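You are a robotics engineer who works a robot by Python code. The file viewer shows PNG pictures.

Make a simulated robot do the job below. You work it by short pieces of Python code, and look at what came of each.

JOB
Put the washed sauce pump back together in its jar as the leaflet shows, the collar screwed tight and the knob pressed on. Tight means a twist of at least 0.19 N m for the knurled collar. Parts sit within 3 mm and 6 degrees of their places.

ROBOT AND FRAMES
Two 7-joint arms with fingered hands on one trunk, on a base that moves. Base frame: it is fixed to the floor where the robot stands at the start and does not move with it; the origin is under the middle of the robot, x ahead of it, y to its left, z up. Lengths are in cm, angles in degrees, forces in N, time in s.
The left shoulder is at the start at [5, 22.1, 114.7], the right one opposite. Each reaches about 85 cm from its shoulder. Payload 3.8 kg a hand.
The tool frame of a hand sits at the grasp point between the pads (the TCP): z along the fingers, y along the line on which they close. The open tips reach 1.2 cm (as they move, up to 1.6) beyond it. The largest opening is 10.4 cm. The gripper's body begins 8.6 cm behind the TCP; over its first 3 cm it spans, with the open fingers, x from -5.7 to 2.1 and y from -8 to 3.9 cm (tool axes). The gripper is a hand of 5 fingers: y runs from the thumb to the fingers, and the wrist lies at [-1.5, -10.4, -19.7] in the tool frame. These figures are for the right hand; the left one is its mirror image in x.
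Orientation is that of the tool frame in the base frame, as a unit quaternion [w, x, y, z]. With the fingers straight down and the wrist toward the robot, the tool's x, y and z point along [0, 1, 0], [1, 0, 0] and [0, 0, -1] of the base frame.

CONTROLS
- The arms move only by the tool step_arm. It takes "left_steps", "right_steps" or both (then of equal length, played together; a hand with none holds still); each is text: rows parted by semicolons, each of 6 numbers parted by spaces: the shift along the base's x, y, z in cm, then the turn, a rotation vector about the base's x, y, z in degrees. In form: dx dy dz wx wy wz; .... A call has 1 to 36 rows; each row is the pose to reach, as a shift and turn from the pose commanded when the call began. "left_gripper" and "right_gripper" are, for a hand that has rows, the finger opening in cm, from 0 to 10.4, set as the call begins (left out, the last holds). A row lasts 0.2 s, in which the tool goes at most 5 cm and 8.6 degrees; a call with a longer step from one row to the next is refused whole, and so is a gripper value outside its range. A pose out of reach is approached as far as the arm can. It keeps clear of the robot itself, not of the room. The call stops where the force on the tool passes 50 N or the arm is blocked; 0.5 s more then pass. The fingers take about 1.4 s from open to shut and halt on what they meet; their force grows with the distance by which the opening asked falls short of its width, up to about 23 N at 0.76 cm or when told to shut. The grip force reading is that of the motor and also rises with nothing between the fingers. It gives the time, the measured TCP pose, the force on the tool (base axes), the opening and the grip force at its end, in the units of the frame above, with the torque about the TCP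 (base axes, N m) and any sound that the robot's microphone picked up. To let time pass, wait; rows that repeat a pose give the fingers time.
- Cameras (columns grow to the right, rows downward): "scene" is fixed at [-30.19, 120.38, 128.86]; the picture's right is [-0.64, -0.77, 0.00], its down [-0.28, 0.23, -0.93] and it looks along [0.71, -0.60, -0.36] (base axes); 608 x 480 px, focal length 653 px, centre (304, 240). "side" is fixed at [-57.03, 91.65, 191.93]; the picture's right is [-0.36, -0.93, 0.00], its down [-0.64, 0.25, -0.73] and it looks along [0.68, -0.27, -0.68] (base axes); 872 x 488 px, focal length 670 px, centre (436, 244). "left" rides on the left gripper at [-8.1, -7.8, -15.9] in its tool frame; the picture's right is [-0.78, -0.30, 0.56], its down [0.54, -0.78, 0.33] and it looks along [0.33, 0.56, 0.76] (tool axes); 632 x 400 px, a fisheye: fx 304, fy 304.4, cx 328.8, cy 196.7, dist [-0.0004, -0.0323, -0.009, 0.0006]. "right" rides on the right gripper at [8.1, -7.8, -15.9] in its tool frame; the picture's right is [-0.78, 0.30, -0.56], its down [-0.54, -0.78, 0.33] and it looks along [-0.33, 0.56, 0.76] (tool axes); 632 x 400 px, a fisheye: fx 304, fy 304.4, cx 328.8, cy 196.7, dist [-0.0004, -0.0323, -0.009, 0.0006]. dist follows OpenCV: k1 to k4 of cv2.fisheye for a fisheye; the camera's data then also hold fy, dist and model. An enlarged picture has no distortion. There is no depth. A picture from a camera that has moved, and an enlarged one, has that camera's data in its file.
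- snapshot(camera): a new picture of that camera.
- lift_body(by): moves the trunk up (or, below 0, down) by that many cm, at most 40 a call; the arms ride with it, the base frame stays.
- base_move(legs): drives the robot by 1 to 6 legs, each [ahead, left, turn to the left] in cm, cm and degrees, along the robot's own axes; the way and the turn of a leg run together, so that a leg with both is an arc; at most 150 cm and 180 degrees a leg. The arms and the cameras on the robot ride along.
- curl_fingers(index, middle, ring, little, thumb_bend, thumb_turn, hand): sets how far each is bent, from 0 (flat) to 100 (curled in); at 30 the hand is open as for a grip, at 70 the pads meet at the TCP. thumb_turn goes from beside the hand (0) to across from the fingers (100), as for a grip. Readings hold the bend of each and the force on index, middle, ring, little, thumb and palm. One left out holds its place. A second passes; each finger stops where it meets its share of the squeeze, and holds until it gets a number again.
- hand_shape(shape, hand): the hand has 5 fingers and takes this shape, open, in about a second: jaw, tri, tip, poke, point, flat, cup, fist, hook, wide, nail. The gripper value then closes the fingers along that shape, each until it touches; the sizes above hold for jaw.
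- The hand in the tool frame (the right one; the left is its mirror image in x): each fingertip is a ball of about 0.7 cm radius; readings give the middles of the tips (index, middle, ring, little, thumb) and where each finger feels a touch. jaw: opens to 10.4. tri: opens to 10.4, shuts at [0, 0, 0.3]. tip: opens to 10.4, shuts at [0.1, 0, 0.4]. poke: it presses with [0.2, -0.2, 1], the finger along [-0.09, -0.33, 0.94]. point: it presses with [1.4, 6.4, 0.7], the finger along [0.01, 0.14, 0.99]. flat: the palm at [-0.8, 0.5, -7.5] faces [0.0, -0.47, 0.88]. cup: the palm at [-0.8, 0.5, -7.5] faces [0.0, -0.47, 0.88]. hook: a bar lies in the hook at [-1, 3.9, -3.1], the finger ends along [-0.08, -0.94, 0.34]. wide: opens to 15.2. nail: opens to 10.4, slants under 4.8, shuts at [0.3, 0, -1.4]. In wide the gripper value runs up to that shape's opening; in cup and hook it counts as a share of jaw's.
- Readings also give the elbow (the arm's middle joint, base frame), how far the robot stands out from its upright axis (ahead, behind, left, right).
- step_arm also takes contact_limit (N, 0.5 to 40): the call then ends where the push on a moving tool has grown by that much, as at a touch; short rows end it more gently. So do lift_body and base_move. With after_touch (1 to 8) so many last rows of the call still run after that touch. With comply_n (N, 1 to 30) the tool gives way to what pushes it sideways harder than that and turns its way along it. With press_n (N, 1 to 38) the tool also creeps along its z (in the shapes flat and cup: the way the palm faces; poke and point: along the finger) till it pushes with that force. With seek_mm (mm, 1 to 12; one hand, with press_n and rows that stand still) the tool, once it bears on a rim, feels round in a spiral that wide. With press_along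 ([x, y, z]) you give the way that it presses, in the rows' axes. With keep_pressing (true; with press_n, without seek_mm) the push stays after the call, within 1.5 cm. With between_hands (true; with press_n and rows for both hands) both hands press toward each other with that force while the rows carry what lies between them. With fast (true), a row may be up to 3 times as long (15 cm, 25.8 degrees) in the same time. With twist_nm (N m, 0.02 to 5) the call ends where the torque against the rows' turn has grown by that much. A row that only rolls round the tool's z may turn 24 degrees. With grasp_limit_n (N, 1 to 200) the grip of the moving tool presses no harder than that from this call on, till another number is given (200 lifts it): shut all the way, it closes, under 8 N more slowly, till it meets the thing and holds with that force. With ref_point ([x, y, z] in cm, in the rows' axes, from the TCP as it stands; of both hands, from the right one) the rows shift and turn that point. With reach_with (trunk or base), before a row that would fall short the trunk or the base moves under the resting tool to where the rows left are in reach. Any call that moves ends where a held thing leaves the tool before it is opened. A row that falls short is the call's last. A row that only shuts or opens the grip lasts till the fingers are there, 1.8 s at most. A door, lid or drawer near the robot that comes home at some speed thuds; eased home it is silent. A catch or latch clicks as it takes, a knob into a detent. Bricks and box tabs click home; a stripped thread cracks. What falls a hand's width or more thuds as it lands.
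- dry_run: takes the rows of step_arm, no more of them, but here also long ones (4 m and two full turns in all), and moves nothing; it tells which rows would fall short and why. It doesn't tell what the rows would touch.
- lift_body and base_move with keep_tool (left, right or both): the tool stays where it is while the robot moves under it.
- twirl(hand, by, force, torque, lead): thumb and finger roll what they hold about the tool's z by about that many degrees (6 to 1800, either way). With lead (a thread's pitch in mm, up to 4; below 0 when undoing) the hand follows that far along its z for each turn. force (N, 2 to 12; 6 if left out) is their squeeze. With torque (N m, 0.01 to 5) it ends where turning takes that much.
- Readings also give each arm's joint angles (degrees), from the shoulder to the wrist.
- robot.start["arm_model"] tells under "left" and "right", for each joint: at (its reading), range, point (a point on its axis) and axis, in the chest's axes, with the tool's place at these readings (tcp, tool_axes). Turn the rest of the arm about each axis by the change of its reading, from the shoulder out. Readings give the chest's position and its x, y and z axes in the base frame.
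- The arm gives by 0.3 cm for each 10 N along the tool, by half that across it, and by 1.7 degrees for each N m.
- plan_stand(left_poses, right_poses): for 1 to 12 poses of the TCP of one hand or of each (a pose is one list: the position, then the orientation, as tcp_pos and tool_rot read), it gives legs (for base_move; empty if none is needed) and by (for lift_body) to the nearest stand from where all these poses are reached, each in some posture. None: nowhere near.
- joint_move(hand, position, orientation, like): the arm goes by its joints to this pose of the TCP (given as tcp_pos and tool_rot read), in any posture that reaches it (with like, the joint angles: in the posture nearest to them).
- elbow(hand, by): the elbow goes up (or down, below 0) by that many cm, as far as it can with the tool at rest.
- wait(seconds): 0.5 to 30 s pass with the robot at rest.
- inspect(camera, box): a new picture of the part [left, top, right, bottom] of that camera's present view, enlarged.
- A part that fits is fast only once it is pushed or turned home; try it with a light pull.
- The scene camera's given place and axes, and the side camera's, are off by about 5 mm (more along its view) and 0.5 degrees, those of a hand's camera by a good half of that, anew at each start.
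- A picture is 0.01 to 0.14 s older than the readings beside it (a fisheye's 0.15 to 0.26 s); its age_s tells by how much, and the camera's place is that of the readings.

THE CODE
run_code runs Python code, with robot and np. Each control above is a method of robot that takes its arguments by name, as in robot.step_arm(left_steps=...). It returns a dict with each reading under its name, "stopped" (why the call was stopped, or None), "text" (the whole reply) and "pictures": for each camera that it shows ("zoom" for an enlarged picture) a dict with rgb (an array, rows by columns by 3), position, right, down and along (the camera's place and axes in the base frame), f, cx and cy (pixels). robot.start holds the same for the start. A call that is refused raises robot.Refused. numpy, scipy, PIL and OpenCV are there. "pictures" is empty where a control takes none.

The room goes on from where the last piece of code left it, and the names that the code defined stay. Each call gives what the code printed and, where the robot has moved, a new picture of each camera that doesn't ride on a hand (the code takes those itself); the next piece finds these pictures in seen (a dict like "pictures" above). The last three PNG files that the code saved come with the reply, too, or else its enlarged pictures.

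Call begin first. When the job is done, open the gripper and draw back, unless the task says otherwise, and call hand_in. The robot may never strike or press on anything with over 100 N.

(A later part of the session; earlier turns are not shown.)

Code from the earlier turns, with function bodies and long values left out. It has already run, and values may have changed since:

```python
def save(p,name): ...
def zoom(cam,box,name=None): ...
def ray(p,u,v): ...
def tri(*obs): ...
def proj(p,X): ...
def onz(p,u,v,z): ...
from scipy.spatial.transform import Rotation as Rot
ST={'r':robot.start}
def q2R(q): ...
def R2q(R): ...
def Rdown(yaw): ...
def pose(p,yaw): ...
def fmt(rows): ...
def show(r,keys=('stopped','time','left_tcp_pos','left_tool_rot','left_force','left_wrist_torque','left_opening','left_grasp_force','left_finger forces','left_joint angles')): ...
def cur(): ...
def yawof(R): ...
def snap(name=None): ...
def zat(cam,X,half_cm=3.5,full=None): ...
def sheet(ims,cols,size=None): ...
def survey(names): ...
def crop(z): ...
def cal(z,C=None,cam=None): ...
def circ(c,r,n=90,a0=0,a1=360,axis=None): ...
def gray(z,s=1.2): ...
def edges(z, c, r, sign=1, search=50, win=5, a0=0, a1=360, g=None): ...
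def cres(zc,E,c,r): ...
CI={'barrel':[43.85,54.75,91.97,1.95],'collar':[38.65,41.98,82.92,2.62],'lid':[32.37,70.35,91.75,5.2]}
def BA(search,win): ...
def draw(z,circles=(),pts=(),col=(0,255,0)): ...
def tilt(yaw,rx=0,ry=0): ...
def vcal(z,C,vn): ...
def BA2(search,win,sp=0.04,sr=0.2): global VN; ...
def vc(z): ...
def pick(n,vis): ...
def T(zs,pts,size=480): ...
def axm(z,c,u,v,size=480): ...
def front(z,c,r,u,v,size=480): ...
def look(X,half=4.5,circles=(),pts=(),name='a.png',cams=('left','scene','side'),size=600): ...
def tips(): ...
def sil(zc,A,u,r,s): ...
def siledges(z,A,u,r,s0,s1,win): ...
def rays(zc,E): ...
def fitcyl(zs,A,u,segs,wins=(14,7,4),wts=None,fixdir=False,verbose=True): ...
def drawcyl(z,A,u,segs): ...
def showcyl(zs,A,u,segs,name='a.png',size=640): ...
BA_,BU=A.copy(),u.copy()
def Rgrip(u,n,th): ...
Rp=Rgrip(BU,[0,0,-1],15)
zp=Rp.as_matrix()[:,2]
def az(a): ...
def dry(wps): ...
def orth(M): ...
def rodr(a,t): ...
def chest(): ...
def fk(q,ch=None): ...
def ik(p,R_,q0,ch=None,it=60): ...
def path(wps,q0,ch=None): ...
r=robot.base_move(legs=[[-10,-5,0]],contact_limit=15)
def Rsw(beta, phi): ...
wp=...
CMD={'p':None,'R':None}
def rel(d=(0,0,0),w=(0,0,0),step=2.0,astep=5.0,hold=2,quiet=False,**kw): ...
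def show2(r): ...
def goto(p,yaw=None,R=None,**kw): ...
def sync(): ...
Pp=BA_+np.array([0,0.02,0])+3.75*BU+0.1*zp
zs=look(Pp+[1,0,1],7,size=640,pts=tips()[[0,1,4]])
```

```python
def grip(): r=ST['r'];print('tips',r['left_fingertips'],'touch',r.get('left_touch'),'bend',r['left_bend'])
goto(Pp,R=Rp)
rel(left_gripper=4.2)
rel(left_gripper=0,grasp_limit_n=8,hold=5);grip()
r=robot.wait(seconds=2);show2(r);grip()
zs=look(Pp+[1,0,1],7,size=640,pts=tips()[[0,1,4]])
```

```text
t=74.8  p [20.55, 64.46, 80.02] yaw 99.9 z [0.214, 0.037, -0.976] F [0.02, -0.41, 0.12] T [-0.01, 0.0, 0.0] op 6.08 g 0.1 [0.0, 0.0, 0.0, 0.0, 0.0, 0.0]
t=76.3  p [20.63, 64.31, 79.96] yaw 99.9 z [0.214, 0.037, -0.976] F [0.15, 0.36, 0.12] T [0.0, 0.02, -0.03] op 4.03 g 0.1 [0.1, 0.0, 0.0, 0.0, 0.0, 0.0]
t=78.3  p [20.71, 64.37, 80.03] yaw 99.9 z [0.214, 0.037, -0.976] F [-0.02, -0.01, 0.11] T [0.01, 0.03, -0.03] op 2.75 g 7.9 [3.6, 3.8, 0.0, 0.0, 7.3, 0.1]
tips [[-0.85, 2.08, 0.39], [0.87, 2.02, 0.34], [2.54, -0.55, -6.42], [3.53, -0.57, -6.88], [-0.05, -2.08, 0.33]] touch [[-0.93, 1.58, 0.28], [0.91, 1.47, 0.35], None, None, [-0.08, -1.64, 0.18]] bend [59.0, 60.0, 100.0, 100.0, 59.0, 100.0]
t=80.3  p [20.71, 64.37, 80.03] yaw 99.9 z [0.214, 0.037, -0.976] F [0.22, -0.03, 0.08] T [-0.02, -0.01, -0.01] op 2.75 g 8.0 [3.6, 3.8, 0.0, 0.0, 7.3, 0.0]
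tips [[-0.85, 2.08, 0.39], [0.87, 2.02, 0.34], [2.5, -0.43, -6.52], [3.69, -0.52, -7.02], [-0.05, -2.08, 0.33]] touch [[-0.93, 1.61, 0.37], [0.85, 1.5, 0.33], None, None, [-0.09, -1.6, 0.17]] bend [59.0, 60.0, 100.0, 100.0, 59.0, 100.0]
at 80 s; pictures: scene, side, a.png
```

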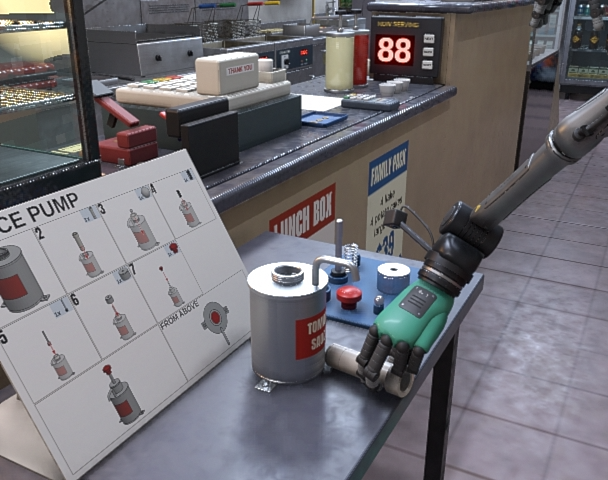

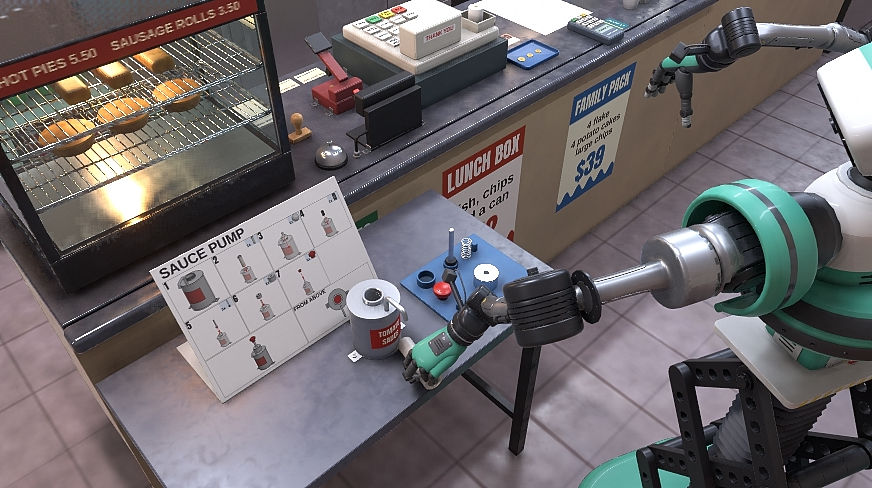

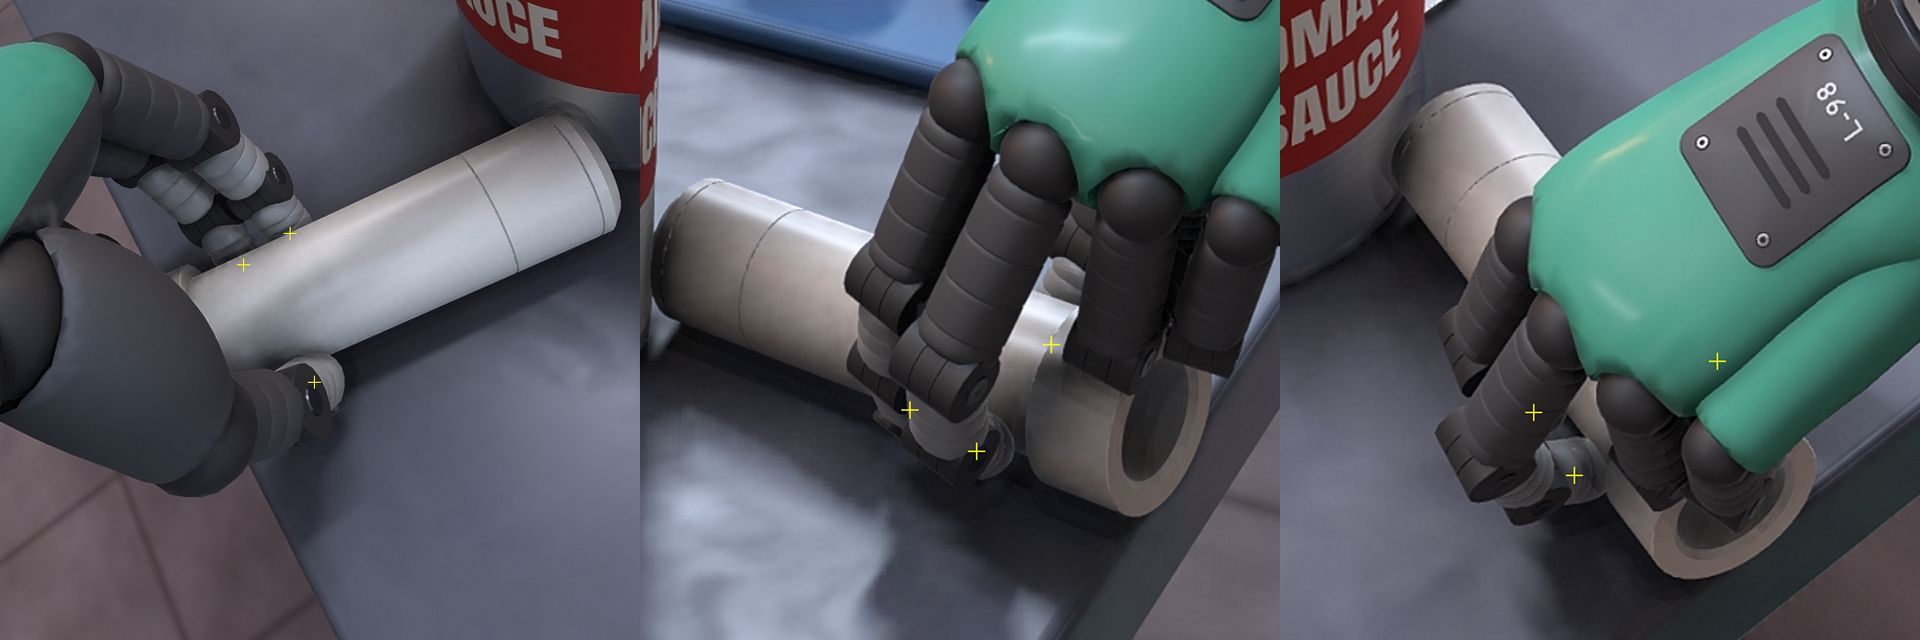

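```python
def hz(box=(260,170,460,330)):
    z=robot.inspect(camera='left',box=list(box))['pictures']['zoom'];z['cam']='left';z['tcp'],z['R']=cur();return z
def totool(z):
    z=dict(z);Ri_=z['R'].inv();z['position']=Ri_.apply(np.array(z['position'])-z['tcp'])
    for k in('right','down','along'): z[k]=Ri_.apply(z[k])
    return z
h0=hz()
rel([0,-0.5,0.8],step=0.3,contact_limit=4)
rel([2.0,-4,0.4],step=0.8);grip()
h1=hz()
r=robot.wait(seconds=8);show2(r);grip()
h2=hz()
d=np.clip(128+3*(h2['rgb'].astype(int)-h1['rgb']),0,255).astype(np.uint8)
save(sheet([h1,h2,d],3),'a.png')
```

```text
t=81.7  p [20.74, 63.86, 80.71] yaw 99.9 z [0.214, 0.037, -0.976] F [-0.2, -0.3, -0.6] T [0.01, 0.04, 0.01] op 2.82 g 8.0 [4.0, 3.7, 0.0, 0.0, 7.5, 0.1]
t=84.0  p [22.75, 59.94, 81.14] yaw 99.9 z [0.214, 0.037, -0.976] F [0.08, -0.44, -0.38] T [0.01, 0.01, 0.01] op 2.82 g 8.1 [4.0, 3.6, 0.0, 0.1, 7.5, 0.0]
tips [[-0.91, 2.12, 0.23], [0.87, 2.02, 0.34], [2.5, -0.43, -6.52], [3.69, -0.52, -7.02], [-0.07, -2.24, 0.31]] touch [[-0.94, 1.53, 0.31], [0.83, 1.56, 0.29], None, None, [-0.07, -1.61, 0.13]] bend [60.0, 60.0, 100.0, 100.0, 59.0, 100.0]
t=92.0  p [22.73, 59.94, 81.13] yaw 99.9 z [0.214, 0.037, -0.976] F [-0.13, 0.01, -0.47] T [0.01, 0.03, 0.0] op 2.77 g 8.0 [3.7, 3.8, 0.1, 0.0, 7.5, 0.0]
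tips [[-0.81, 2.08, 0.37], [0.76, 2.0, 0.38], [2.5, -0.43, -6.52], [3.69, -0.52, -7.02], [-0.04, -2.05, 0.3]] touch [[-0.93, 1.6, 0.26], [0.8, 1.47, 0.31], None, None, [-0.06, -1.62, 0.1]] bend [59.0, 60.0, 100.0, 100.0, 59.0, 100.0]
at 92 s; pictures: scene, side, a.png
```

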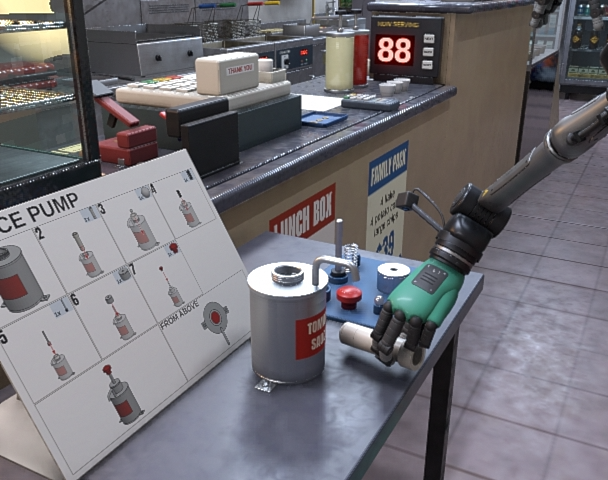

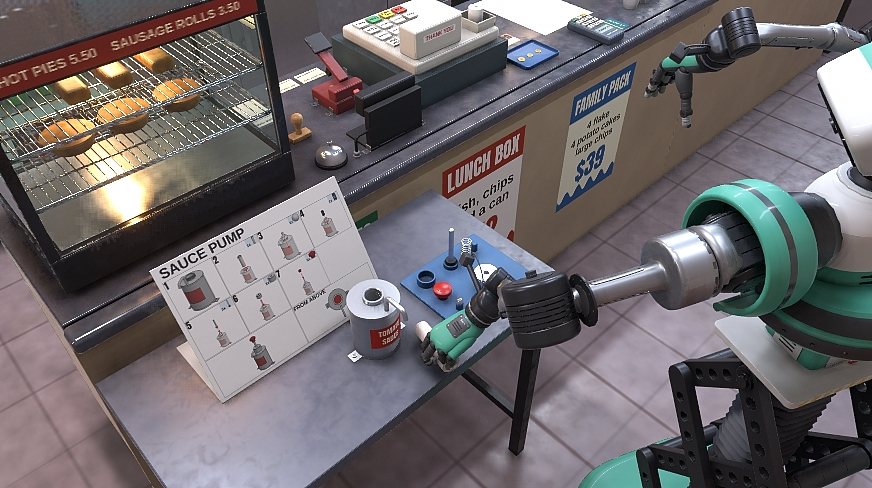

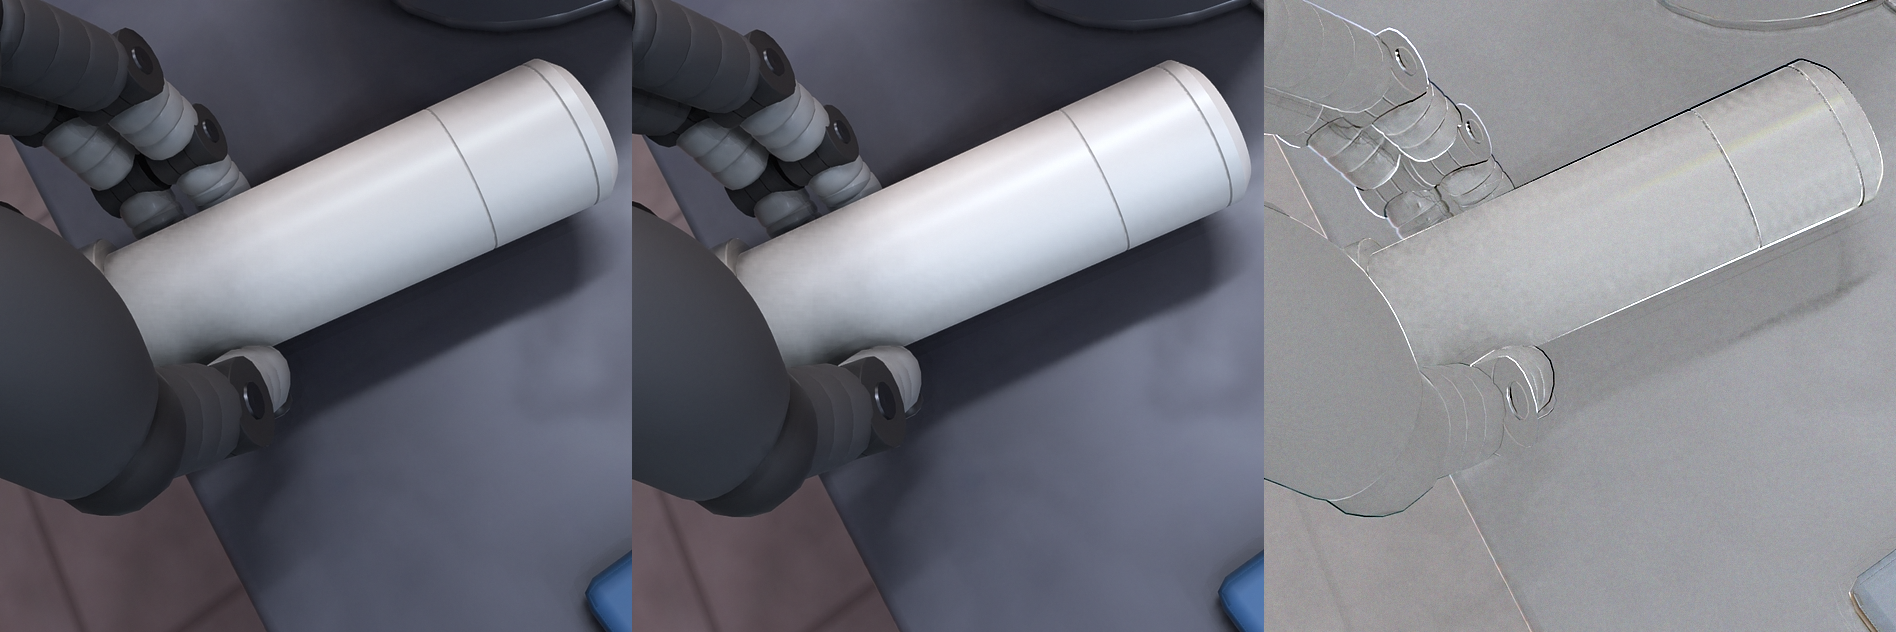

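```python
H=[]
for p,R_ in [([25,58.5,88],Rsw(3,186)),([28,58.5,95],Rsw(25,168)),([30,58.5,99],Rsw(45,155))]:
    r=goto(p,R=R_,step=1.0,astep=3);grip();print(r['left_joint angles']);H.append(hz())
    if r['stopped']: break
save(sheet(H,3),'a.png')
```

```text
t=94.7  p [24.94, 58.5, 88.07] yaw 96.2 z [0.212, 0.025, -0.977] F [-0.14, -0.18, -0.51] T [-0.01, 0.01, 0.04] op 2.77 g 8.5 [3.6, 3.9, 0.0, 0.0, 7.3, 0.1]
tips [[-0.81, 2.08, 0.37], [0.76, 2.0, 0.38], [2.5, -0.43, -6.52], [3.69, -0.52, -7.02], [-0.04, -2.05, 0.3]] touch [[-0.92, 1.6, 0.33], [0.78, 1.59, 0.32], None, None, [-0.16, -1.6, 0.12]] bend [59.0, 60.0, 100.0, 100.0, 59.0, 100.0]
[26.5, 92.6, -58.2, 113.1, 38.6, -74.0, 141.9]
t=97.8  p [27.95, 58.49, 94.99] yaw 78.4 z [-0.165, 0.031, -0.986] F [0.13, -0.35, -0.36] T [0.0, 0.01, -0.02] op 2.77 g 8.2 [3.7, 3.8, 0.0, 0.0, 7.3, 0.0]
tips [[-0.81, 2.08, 0.37], [0.76, 2.0, 0.38], [2.5, -0.43, -6.52], [3.69, -0.52, -7.02], [-0.04, -2.05, 0.3]] touch [[-0.94, 1.65, 0.34], [0.8, 1.51, 0.29], None, None, [-0.11, -1.66, 0.09]] bend [59.0, 60.0, 100.0, 100.0, 59.0, 100.0]
[35.8, 85.1, -48.1, 105.6, 46.6, -91.9, 98.4]
t=100.7  p [30.02, 58.62, 99.06] yaw 65.0 z [-0.448, 0.212, -0.869] F [-0.06, 0.25, -0.32] T [-0.01, 0.0, -0.01] op 2.64 g 8.4 [3.8, 3.4, 0.0, 0.0, 7.1, 0.0]
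tips [[-0.89, 2.06, 0.42], [0.89, 2.0, 0.41], [2.5, -0.43, -6.52], [3.69, -0.52, -7.02], [-0.04, -2.18, 0.3]] touch [[-0.91, 1.56, 0.31], [0.76, 1.62, 0.27], None, None, [-0.14, -1.73, 0.14]] bend [59.0, 60.0, 100.0, 100.0, 60.0, 100.0]
[46.6, 72.1, -49.3, 97.1, 34.8, -108.6, 68.9]
at 101 s; pictures: scene, side, a.png
```

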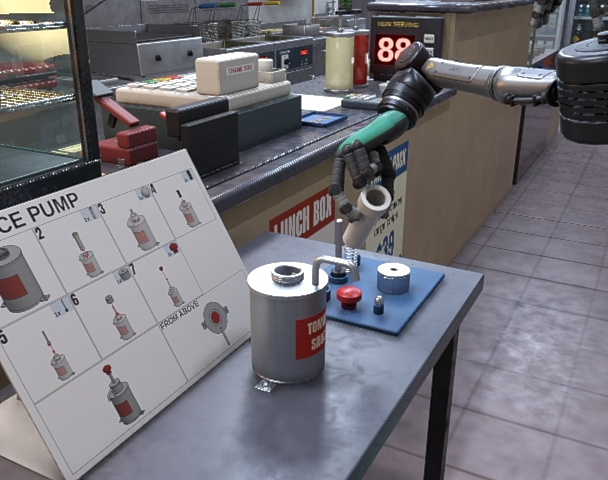

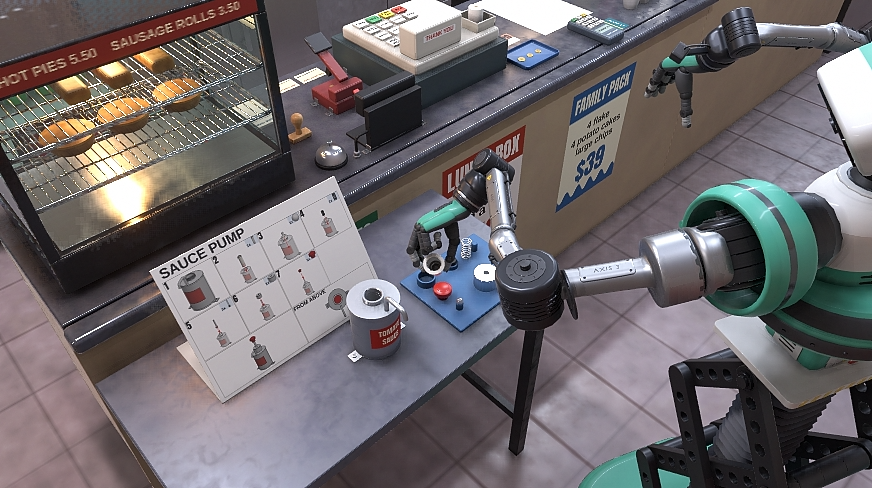

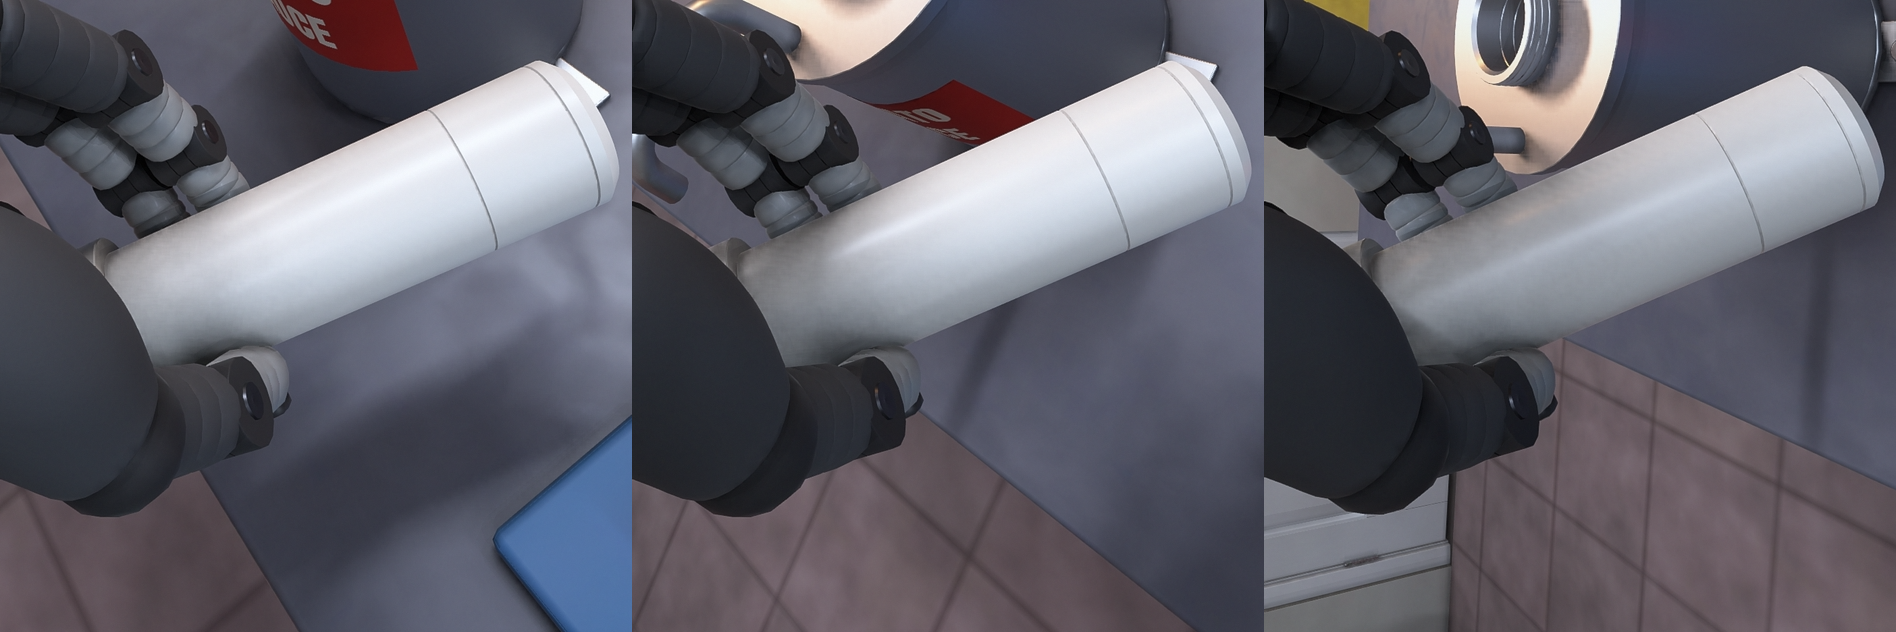

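```python
wp=[([33.5,65,103],Rsw(65,146)),([33,70.3,103.5],Rsw(90,142))]
dry(wp)
H=[]
for p,R_ in wp:
    r=goto(p,R=R_,step=1.0,astep=3);grip();print(r['left_joint angles'],r['left_elbow']);H.append(hz())
    if r['stopped']: break
zs=look([32.8,70.5,100],9,size=640)
save(sheet(H,2),'b.png')
```

```text
every row is in reach
left fingertips at the last pose, as now bent (base frame): [[34.1, 71.9, 102.5], [33.7, 72.2, 104.2], [37.3, 66.4, 107.6], [37.2, 66.1, 108.9], [31.4, 68.6, 103.4]]
t=103.5  p [33.64, 64.88, 102.95] yaw 56.1 z [-0.635, 0.425, -0.645] F [-0.12, -0.06, -0.15] T [-0.01, 0.0, 0.01] op 2.63 g 8.2 [3.8, 3.3, 0.0, 0.1, 7.1, 0.0]
tips [[-0.89, 2.06, 0.42], [0.89, 2.0, 0.41], [2.5, -0.43, -6.52], [3.69, -0.52, -7.02], [-0.04, -2.18, 0.3]] touch [[-0.9, 1.64, 0.29], [0.82, 1.5, 0.14], None, None, [-0.13, -1.72, 0.25]] bend [59.0, 60.0, 100.0, 100.0, 60.0, 100.0]
[59.4, 62.1, -57.2, 77.1, 18.1, -108.6, 39.3] [6.5, 51.48, 118.23]
t=106.4  p [32.88, 70.24, 103.51] yaw 52.0 z [-0.76, 0.596, -0.259] F [0.2, 0.21, -0.3] T [-0.02, -0.03, 0.01] op 2.63 g 7.9 [3.7, 3.4, 0.0, 0.0, 7.1, 0.1]
tips [[-0.89, 2.06, 0.42], [0.89, 2.0, 0.41], [2.5, -0.43, -6.52], [3.69, -0.52, -7.02], [-0.04, -2.18, 0.3]] touch [[-0.87, 1.61, 0.37], [0.74, 1.55, 0.2], None, None, [-0.08, -1.73, 0.19]] bend [59.0, 60.0, 100.0, 100.0, 60.0, 100.0]
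[62.3, 56.2, -68.3, 61.8, 2.9, -104.6, 24.4] [9.04, 49.79, 116.92]
at 106 s; pictures: scene, side, a.png, b.png
```

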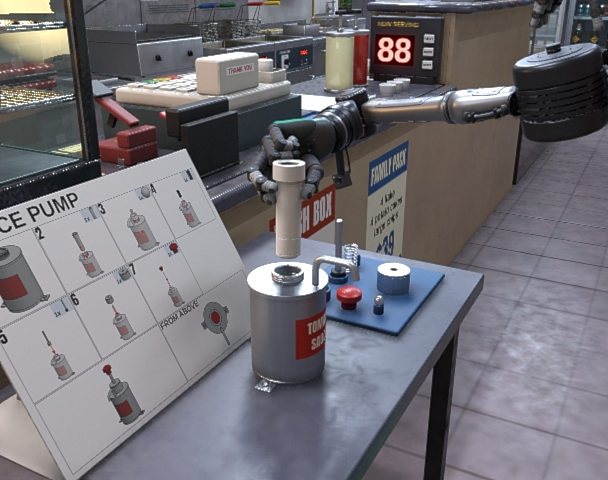

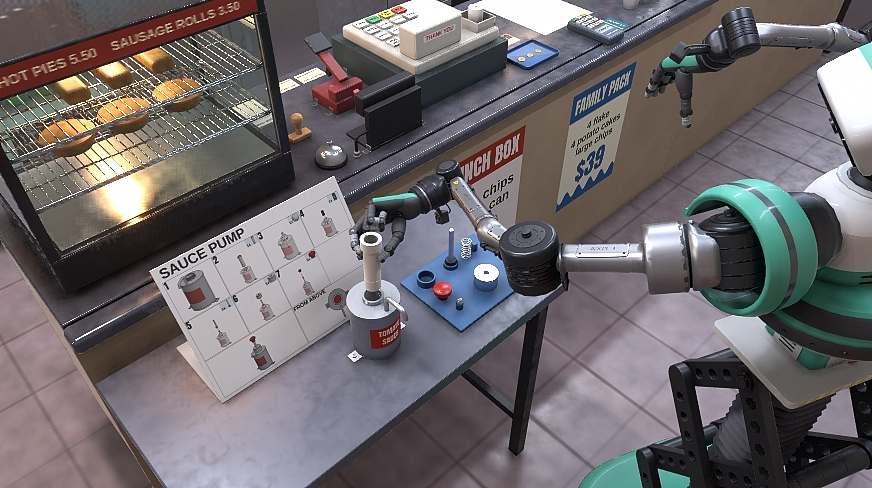

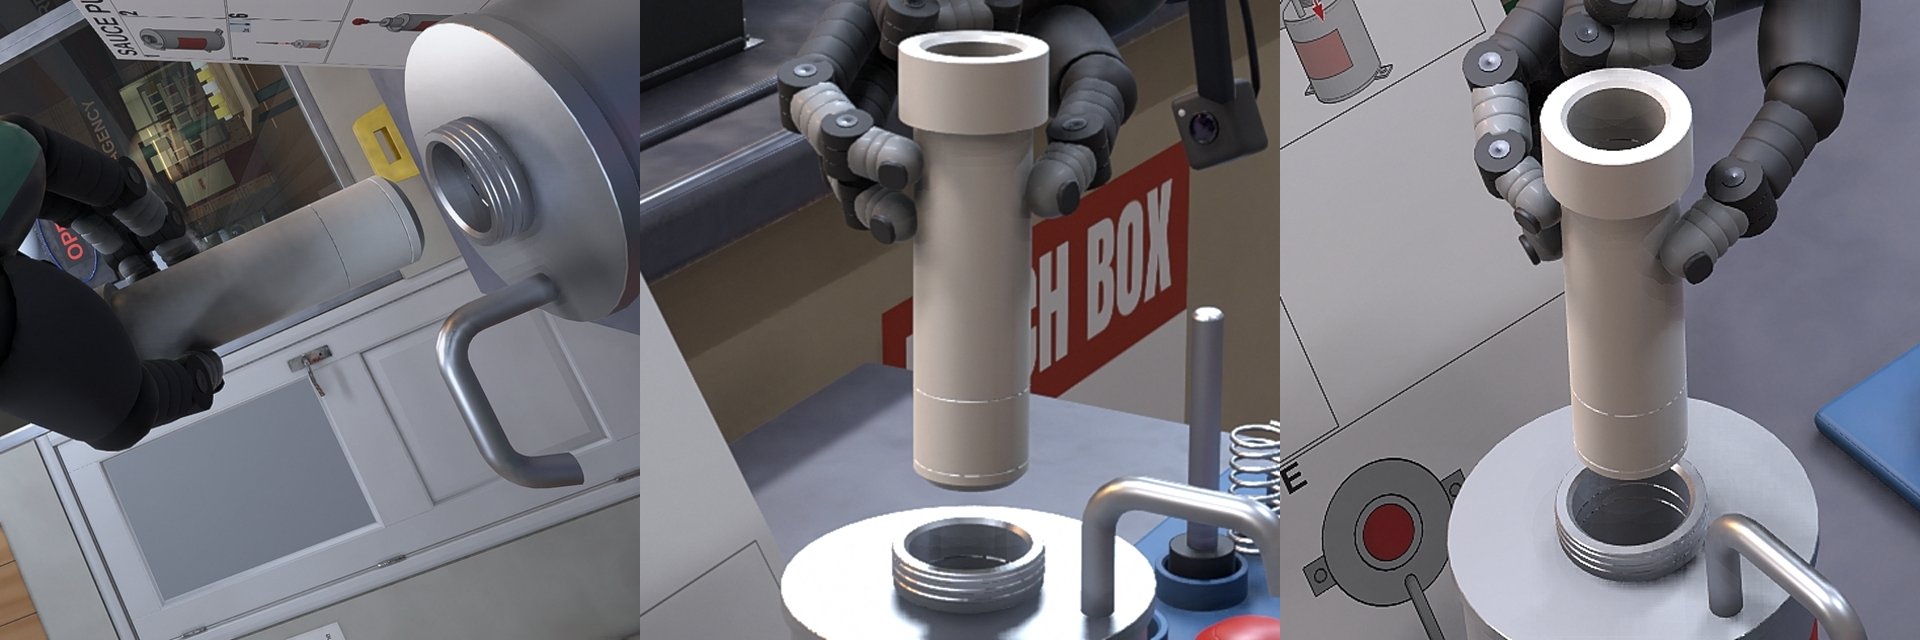

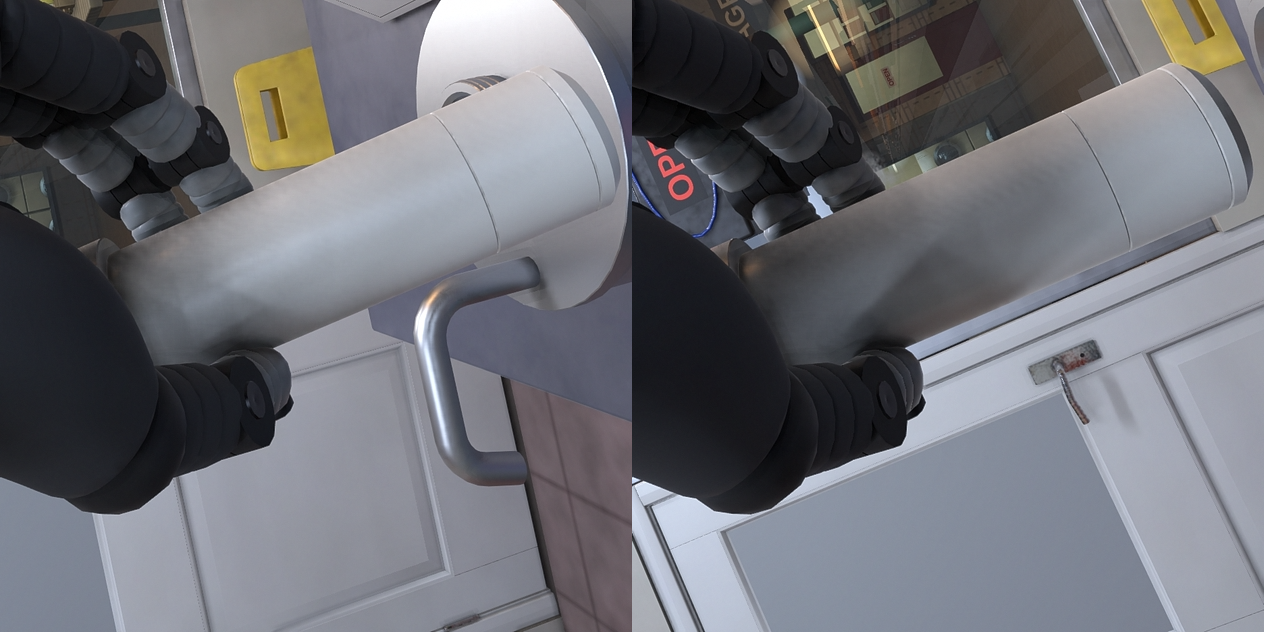

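```python
p,R_=cur()
A,u=fitcyl(zs,p+[0,0.1,3.7],[0,0,-1],{0:[(1.635,4,11.5)],1:[(1.635,5,11.5),(2.05,0.2,1.8)],2:[(1.635,5,11),(2.05,0.2,1.8)]},wins=(10,6,3))
A2,u2=fitcyl(zs[1:],A,u,[(1.635,5,11.5),(2.05,0.2,1.8)],wins=(5,3))
for a,b in((A,u),(A2,u2)): print('bottom',(a+12.2*b).round(2),'mid',(a+3.7*b).round(2))
ims=[]
for z in zs:
    z2=dict(z);z2['rgb']=draw(z,[CI['lid'],[32.77,70.53,92.85,1.9]],col=(255,0,0));ims.append(z2)
showcyl(ims,A,u,[(1.635,2,11.9),(2.05,0,2)])
```

```text
A [ 33.268  69.832 107.209] u [-0.0249  0.0396 -0.9989] [(48, 0.019), (46, 0.014), (50, 0.019), (49, 0.029), (48, 0.011)]
A [ 33.23   69.844 107.211] u [-0.025   0.041  -0.9988] [(46, 0.016), (50, 0.019), (48, 0.027), (47, 0.01)]
bottom [32.96 70.32 95.02] mid [ 33.18  69.98 103.51]
bottom [32.93 70.35 95.02] mid [ 33.14  70.   103.52]
at 106 s; pictures: a.png
```

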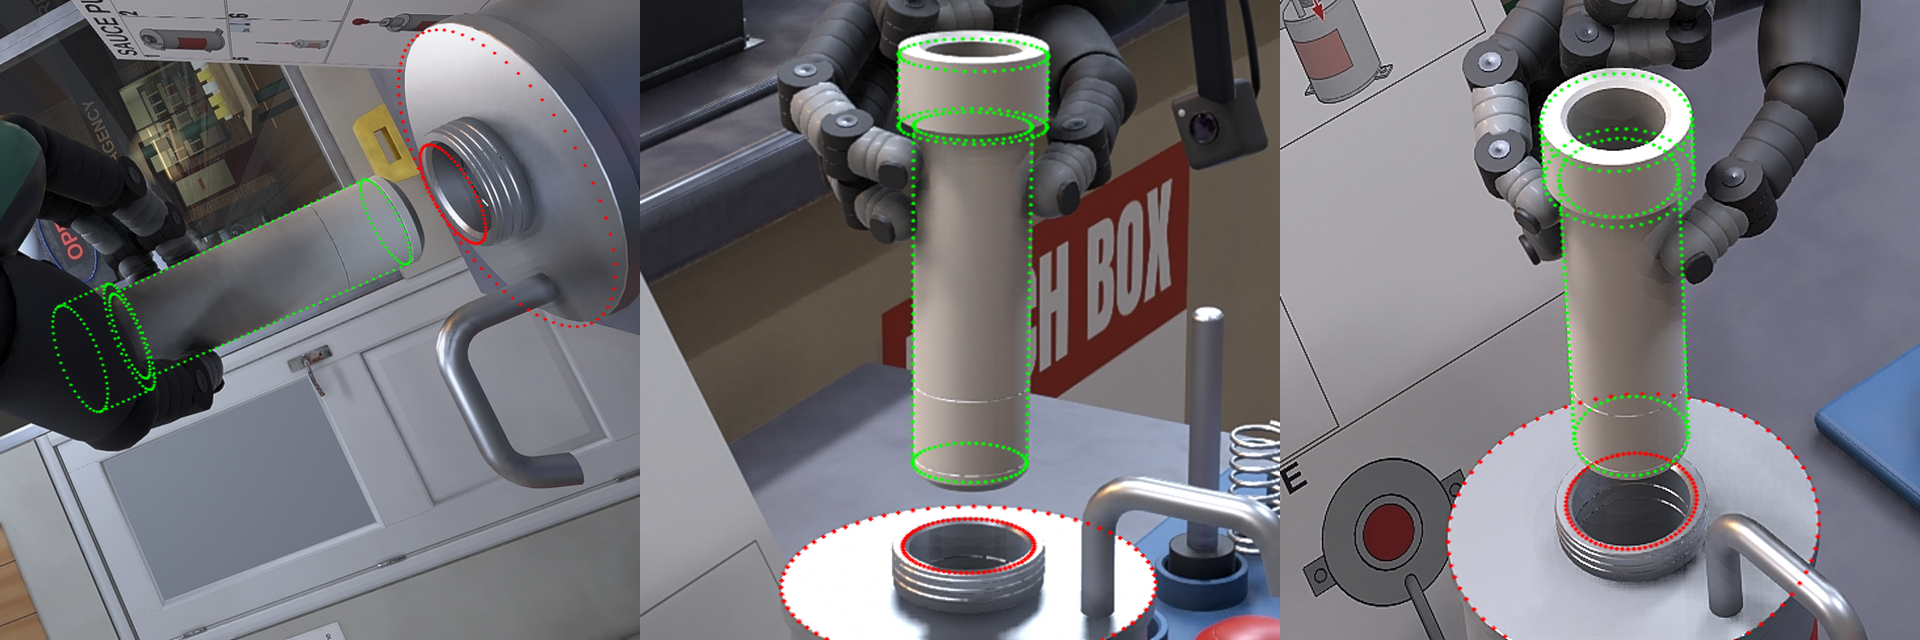

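```python
NK=np.array([32.77,70.53,92.85])
def align(A,u,target,yaw=0,**kw):
    # move so that the held axis (point A, direction u) becomes vertical with A at target
    v=np.cross(u,[0,0,-1.]);Q=Rot.from_euler('z',yaw,degrees=True)*Rot.from_rotvec(v/ (np.linalg.norm(v)+1e-12)*np.arcsin(np.linalg.norm(v)))
    p=CMD['p'];pn=np.array(target)+Q.apply(p-A)
    return rel(pn-p,Q.as_rotvec(degrees=True),**kw)
A=(A+A2)/2-0.2*u;u=(u+u2)/2;u/=np.linalg.norm(u)
align(A,u,[NK[0],NK[1],106.0],yaw=5,step=0.5,astep=2)
zs=look([32.8,70.5,99],8.5,size=640)
SEG={0:[(1.635,4,11.5)],1:[(1.635,5,11.5),(2.05,0.2,1.8)],2:[(1.635,5,11),(2.05,0.2,1.8)]}
A,u=fitcyl(zs,[NK[0],NK[1],106.0],[0,0,-1],SEG,wins=(10,6,3));print('bottom',(A+12.4*u).round(2))
showcyl(zs,A,u,[(1.635,2,12.1),(2.05,0,2)])
```

```text
t=108.5  p [32.67, 70.75, 102.07] yaw 56.9 z [-0.801, 0.515, -0.305] F [0.03, 0.12, -0.76] T [0.03, 0.02, -0.01] op 2.63 g 7.8 [4.1, 3.3, 0.0, 0.1, 7.3, 0.1]
A [ 32.818  70.493 106.   ] u [-0.002  -0.0058 -1.    ] [(47, 0.014), (45, 0.016), (50, 0.016), (45, 0.029), (48, 0.012)]
bottom [32.79 70.42 93.6 ]
at 109 s; pictures: scene, side, a.png
```

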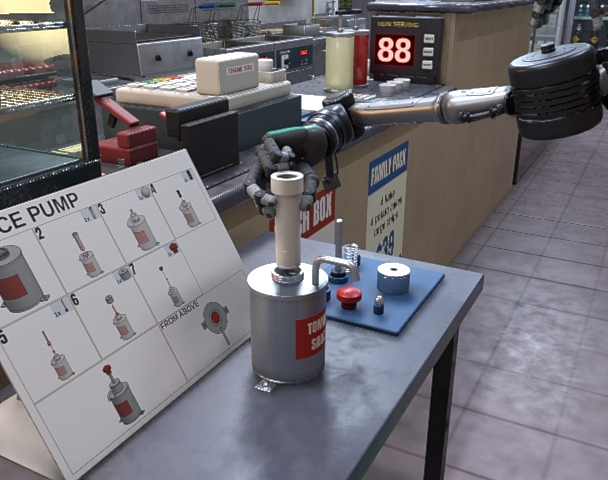

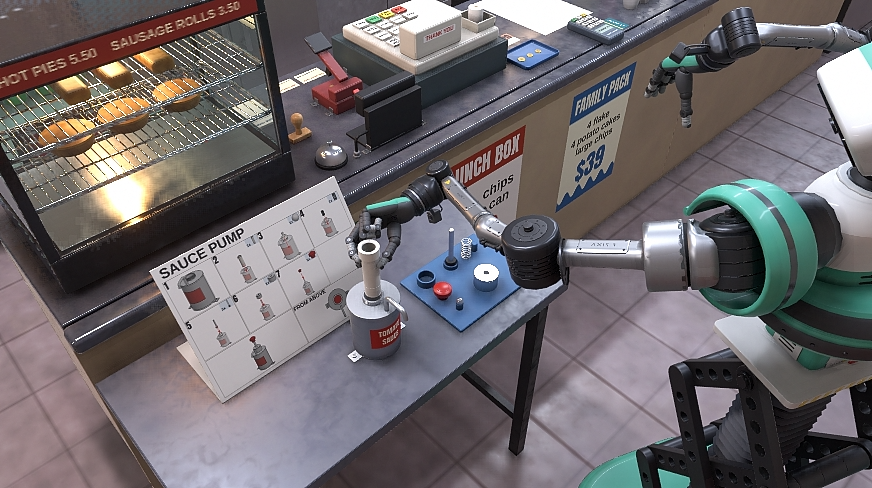

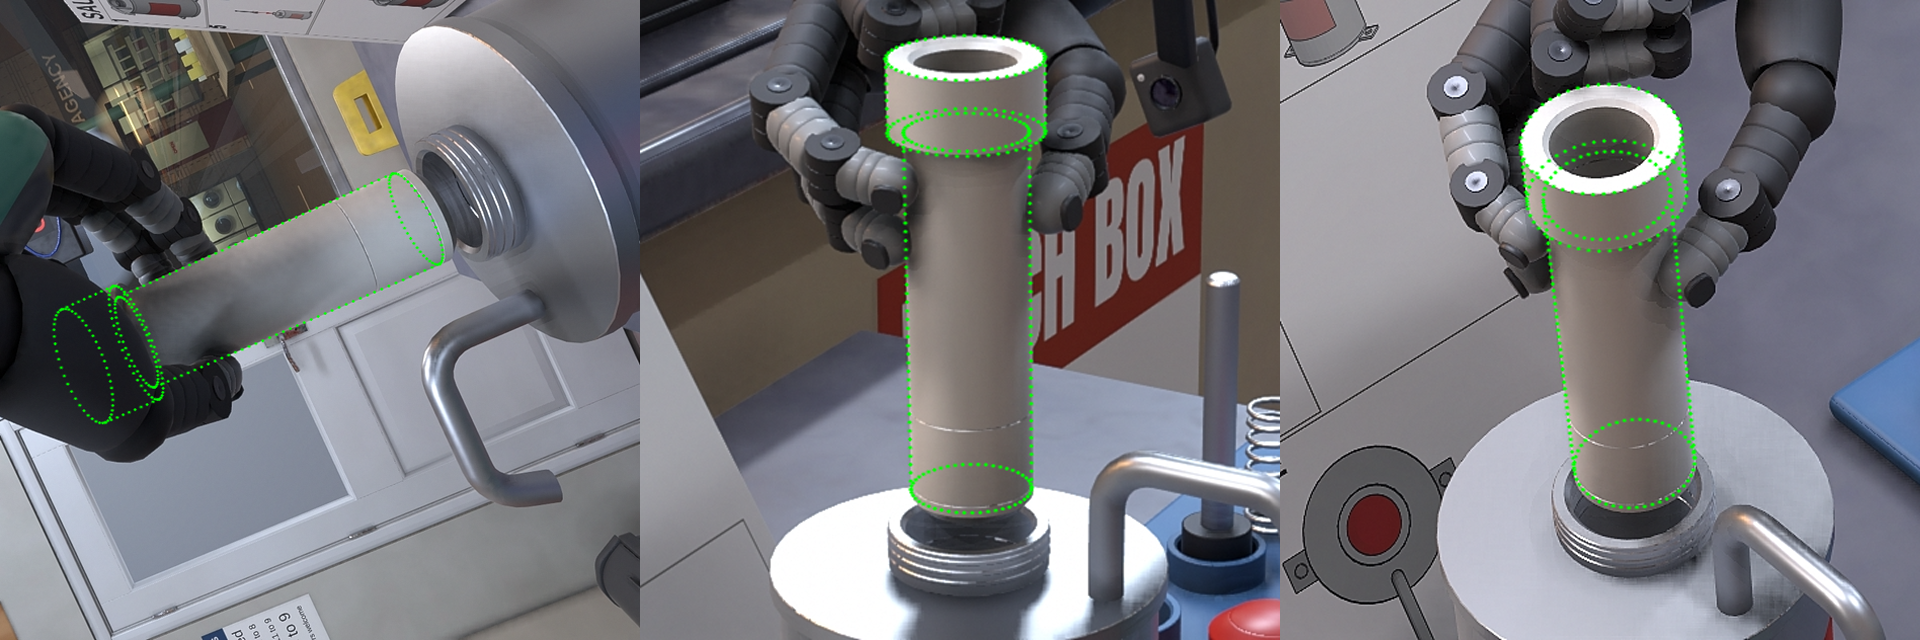

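```python
rel([-0.03,0.08,0])
for dz in (-2,-2.5,-2.2):
    r=rel([0,0,dz],step=0.3,contact_limit=3)
    if r['stopped']: break
print(tips(),r['left_joint angles'])
zs=look([32.8,70.5,96],6.5,size=640)
```

```text
t=109.2  p [32.51, 70.85, 102.04] yaw 56.9 z [-0.801, 0.515, -0.305] F [0.22, 0.29, -0.52] T [0.01, -0.02, 0.01] op 2.68 g 8.3 [4.1, 3.4, 0.1, 0.0, 7.4, 0.0]
t=111.2  p [32.52, 70.93, 100.1] yaw 56.9 z [-0.801, 0.515, -0.305] F [0.29, 0.06, -0.41] T [0.02, 0.01, 0.04] op 2.7 g 8.6 [4.1, 3.3, 0.0, 0.0, 7.4, 0.0]
t=113.6  p [32.46, 70.96, 97.51] yaw 56.9 z [-0.801, 0.515, -0.305] F [0.1, -0.18, -0.6] T [-0.02, -0.02, -0.03] op 2.7 g 7.7 [4.4, 3.3, 0.1, 0.1, 7.7, 0.1]
t=115.8  p [32.61, 70.87, 95.36] yaw 56.9 z [-0.801, 0.515, -0.305] F [0.15, -0.04, -0.7] T [0.03, 0.02, 0.04] op 2.67 g 8.3 [4.3, 2.6, 0.0, 0.0, 7.1, 0.0]
[[ 33.7   72.55  94.38]
 [ 33.13  72.91  96.15]
 [ 36.98  67.6   99.74]
 [ 37.04  67.48 101.03]
 [ 31.18  69.18  95.22]] [59.9, 45.4, -68.8, 41.0, 5.2, -96.4, 31.6]
at 116 s; pictures: scene, side, a.png
```

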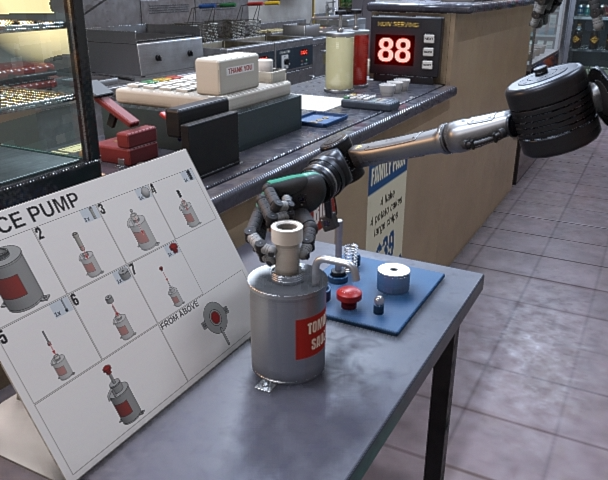

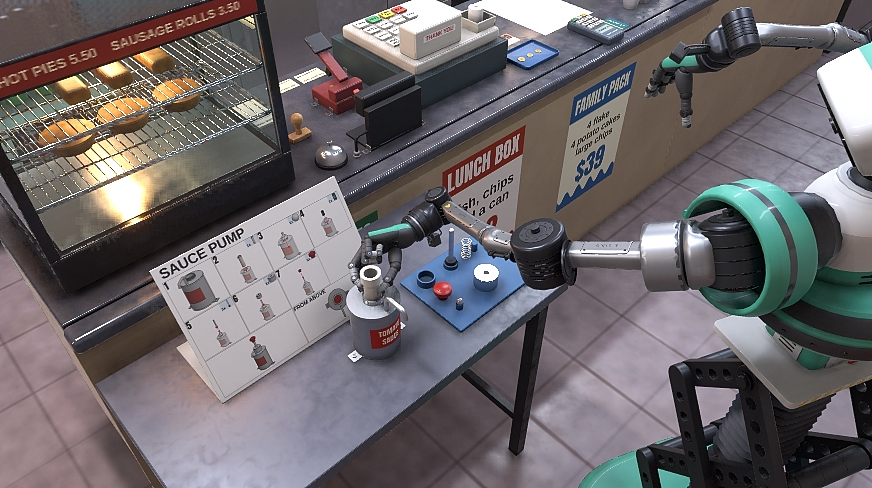

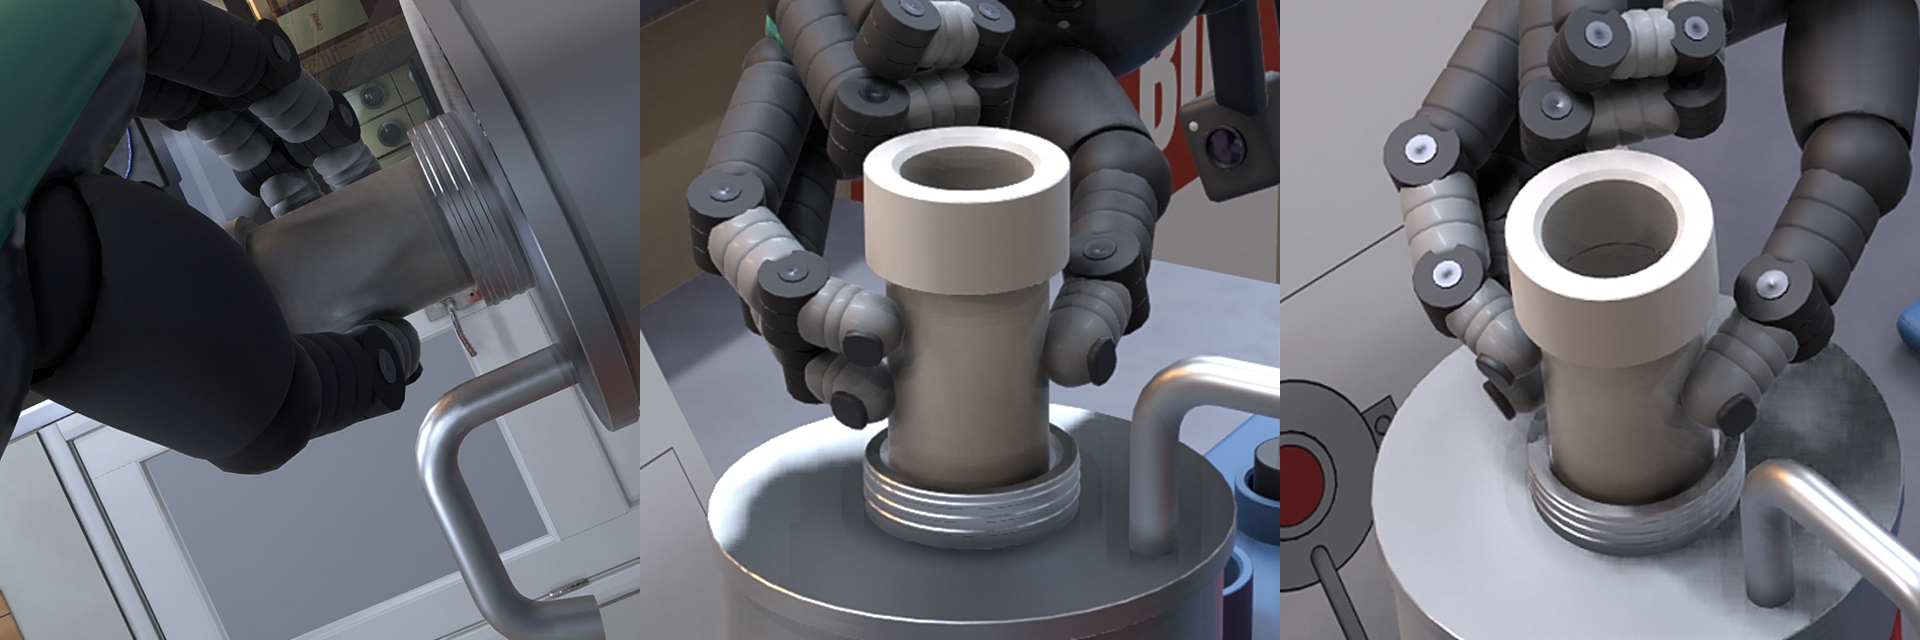

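```python
rel([0,0,-0.6],step=0.2,contact_limit=3)
for g in (3.1,3.5,3.9,4.3,4.8):
    rel(left_gripper=g)
zs=look([32.8,70.5,95],6.5,size=640,circles=[[32.77,70.53,94.85,2.05]])
```

```text
t=117.1  p [32.54, 70.99, 94.86] yaw 56.9 z [-0.801, 0.515, -0.305] F [-0.26, 0.3, -0.23] T [0.02, -0.04, 0.0] op 2.68 g 7.6 [4.3, 2.8, 0.0, 0.0, 7.2, 0.0]
t=118.1  p [32.51, 70.97, 94.67] yaw 56.9 z [-0.801, 0.515, -0.305] F [0.09, 0.05, -0.59] T [-0.02, -0.01, -0.02] op 3.02 g 0.1 [0.2, 0.3, 0.0, 0.0, 0.2, 0.0]
t=119.1  p [32.53, 70.96, 94.68] yaw 56.9 z [-0.801, 0.515, -0.305] F [-0.04, 0.14, 0.0] T [0.0, -0.03, -0.01] op 3.26 g 0.1 [0.1, 0.1, 0.0, 0.0, 0.2, 0.0]
t=120.3  p [32.53, 70.95, 94.69] yaw 56.9 z [-0.801, 0.515, -0.305] F [-0.28, -0.39, -0.31] T [0.02, 0.01, 0.0] op 3.78 g 0.1 [0.0, 0.1, 0.0, 0.1, 0.1, 0.0]
t=121.3  p [32.53, 70.95, 94.69] yaw 56.9 z [-0.801, 0.515, -0.305] F [0.21, 0.04, -0.32] T [0.02, 0.05, -0.01] op 4.14 g 0.0 [0.0, 0.0, 0.1, 0.0, 0.1, 0.1]
t=122.3  p [32.53, 70.95, 94.69] yaw 56.9 z [-0.801, 0.515, -0.305] F [0.4, 0.16, -0.21] T [0.0, 0.0, -0.01] op 4.74 g 0.0 [0.1, 0.0, 0.0, 0.0, 0.0, 0.1]
at 122 s; pictures: scene, side, a.png
```

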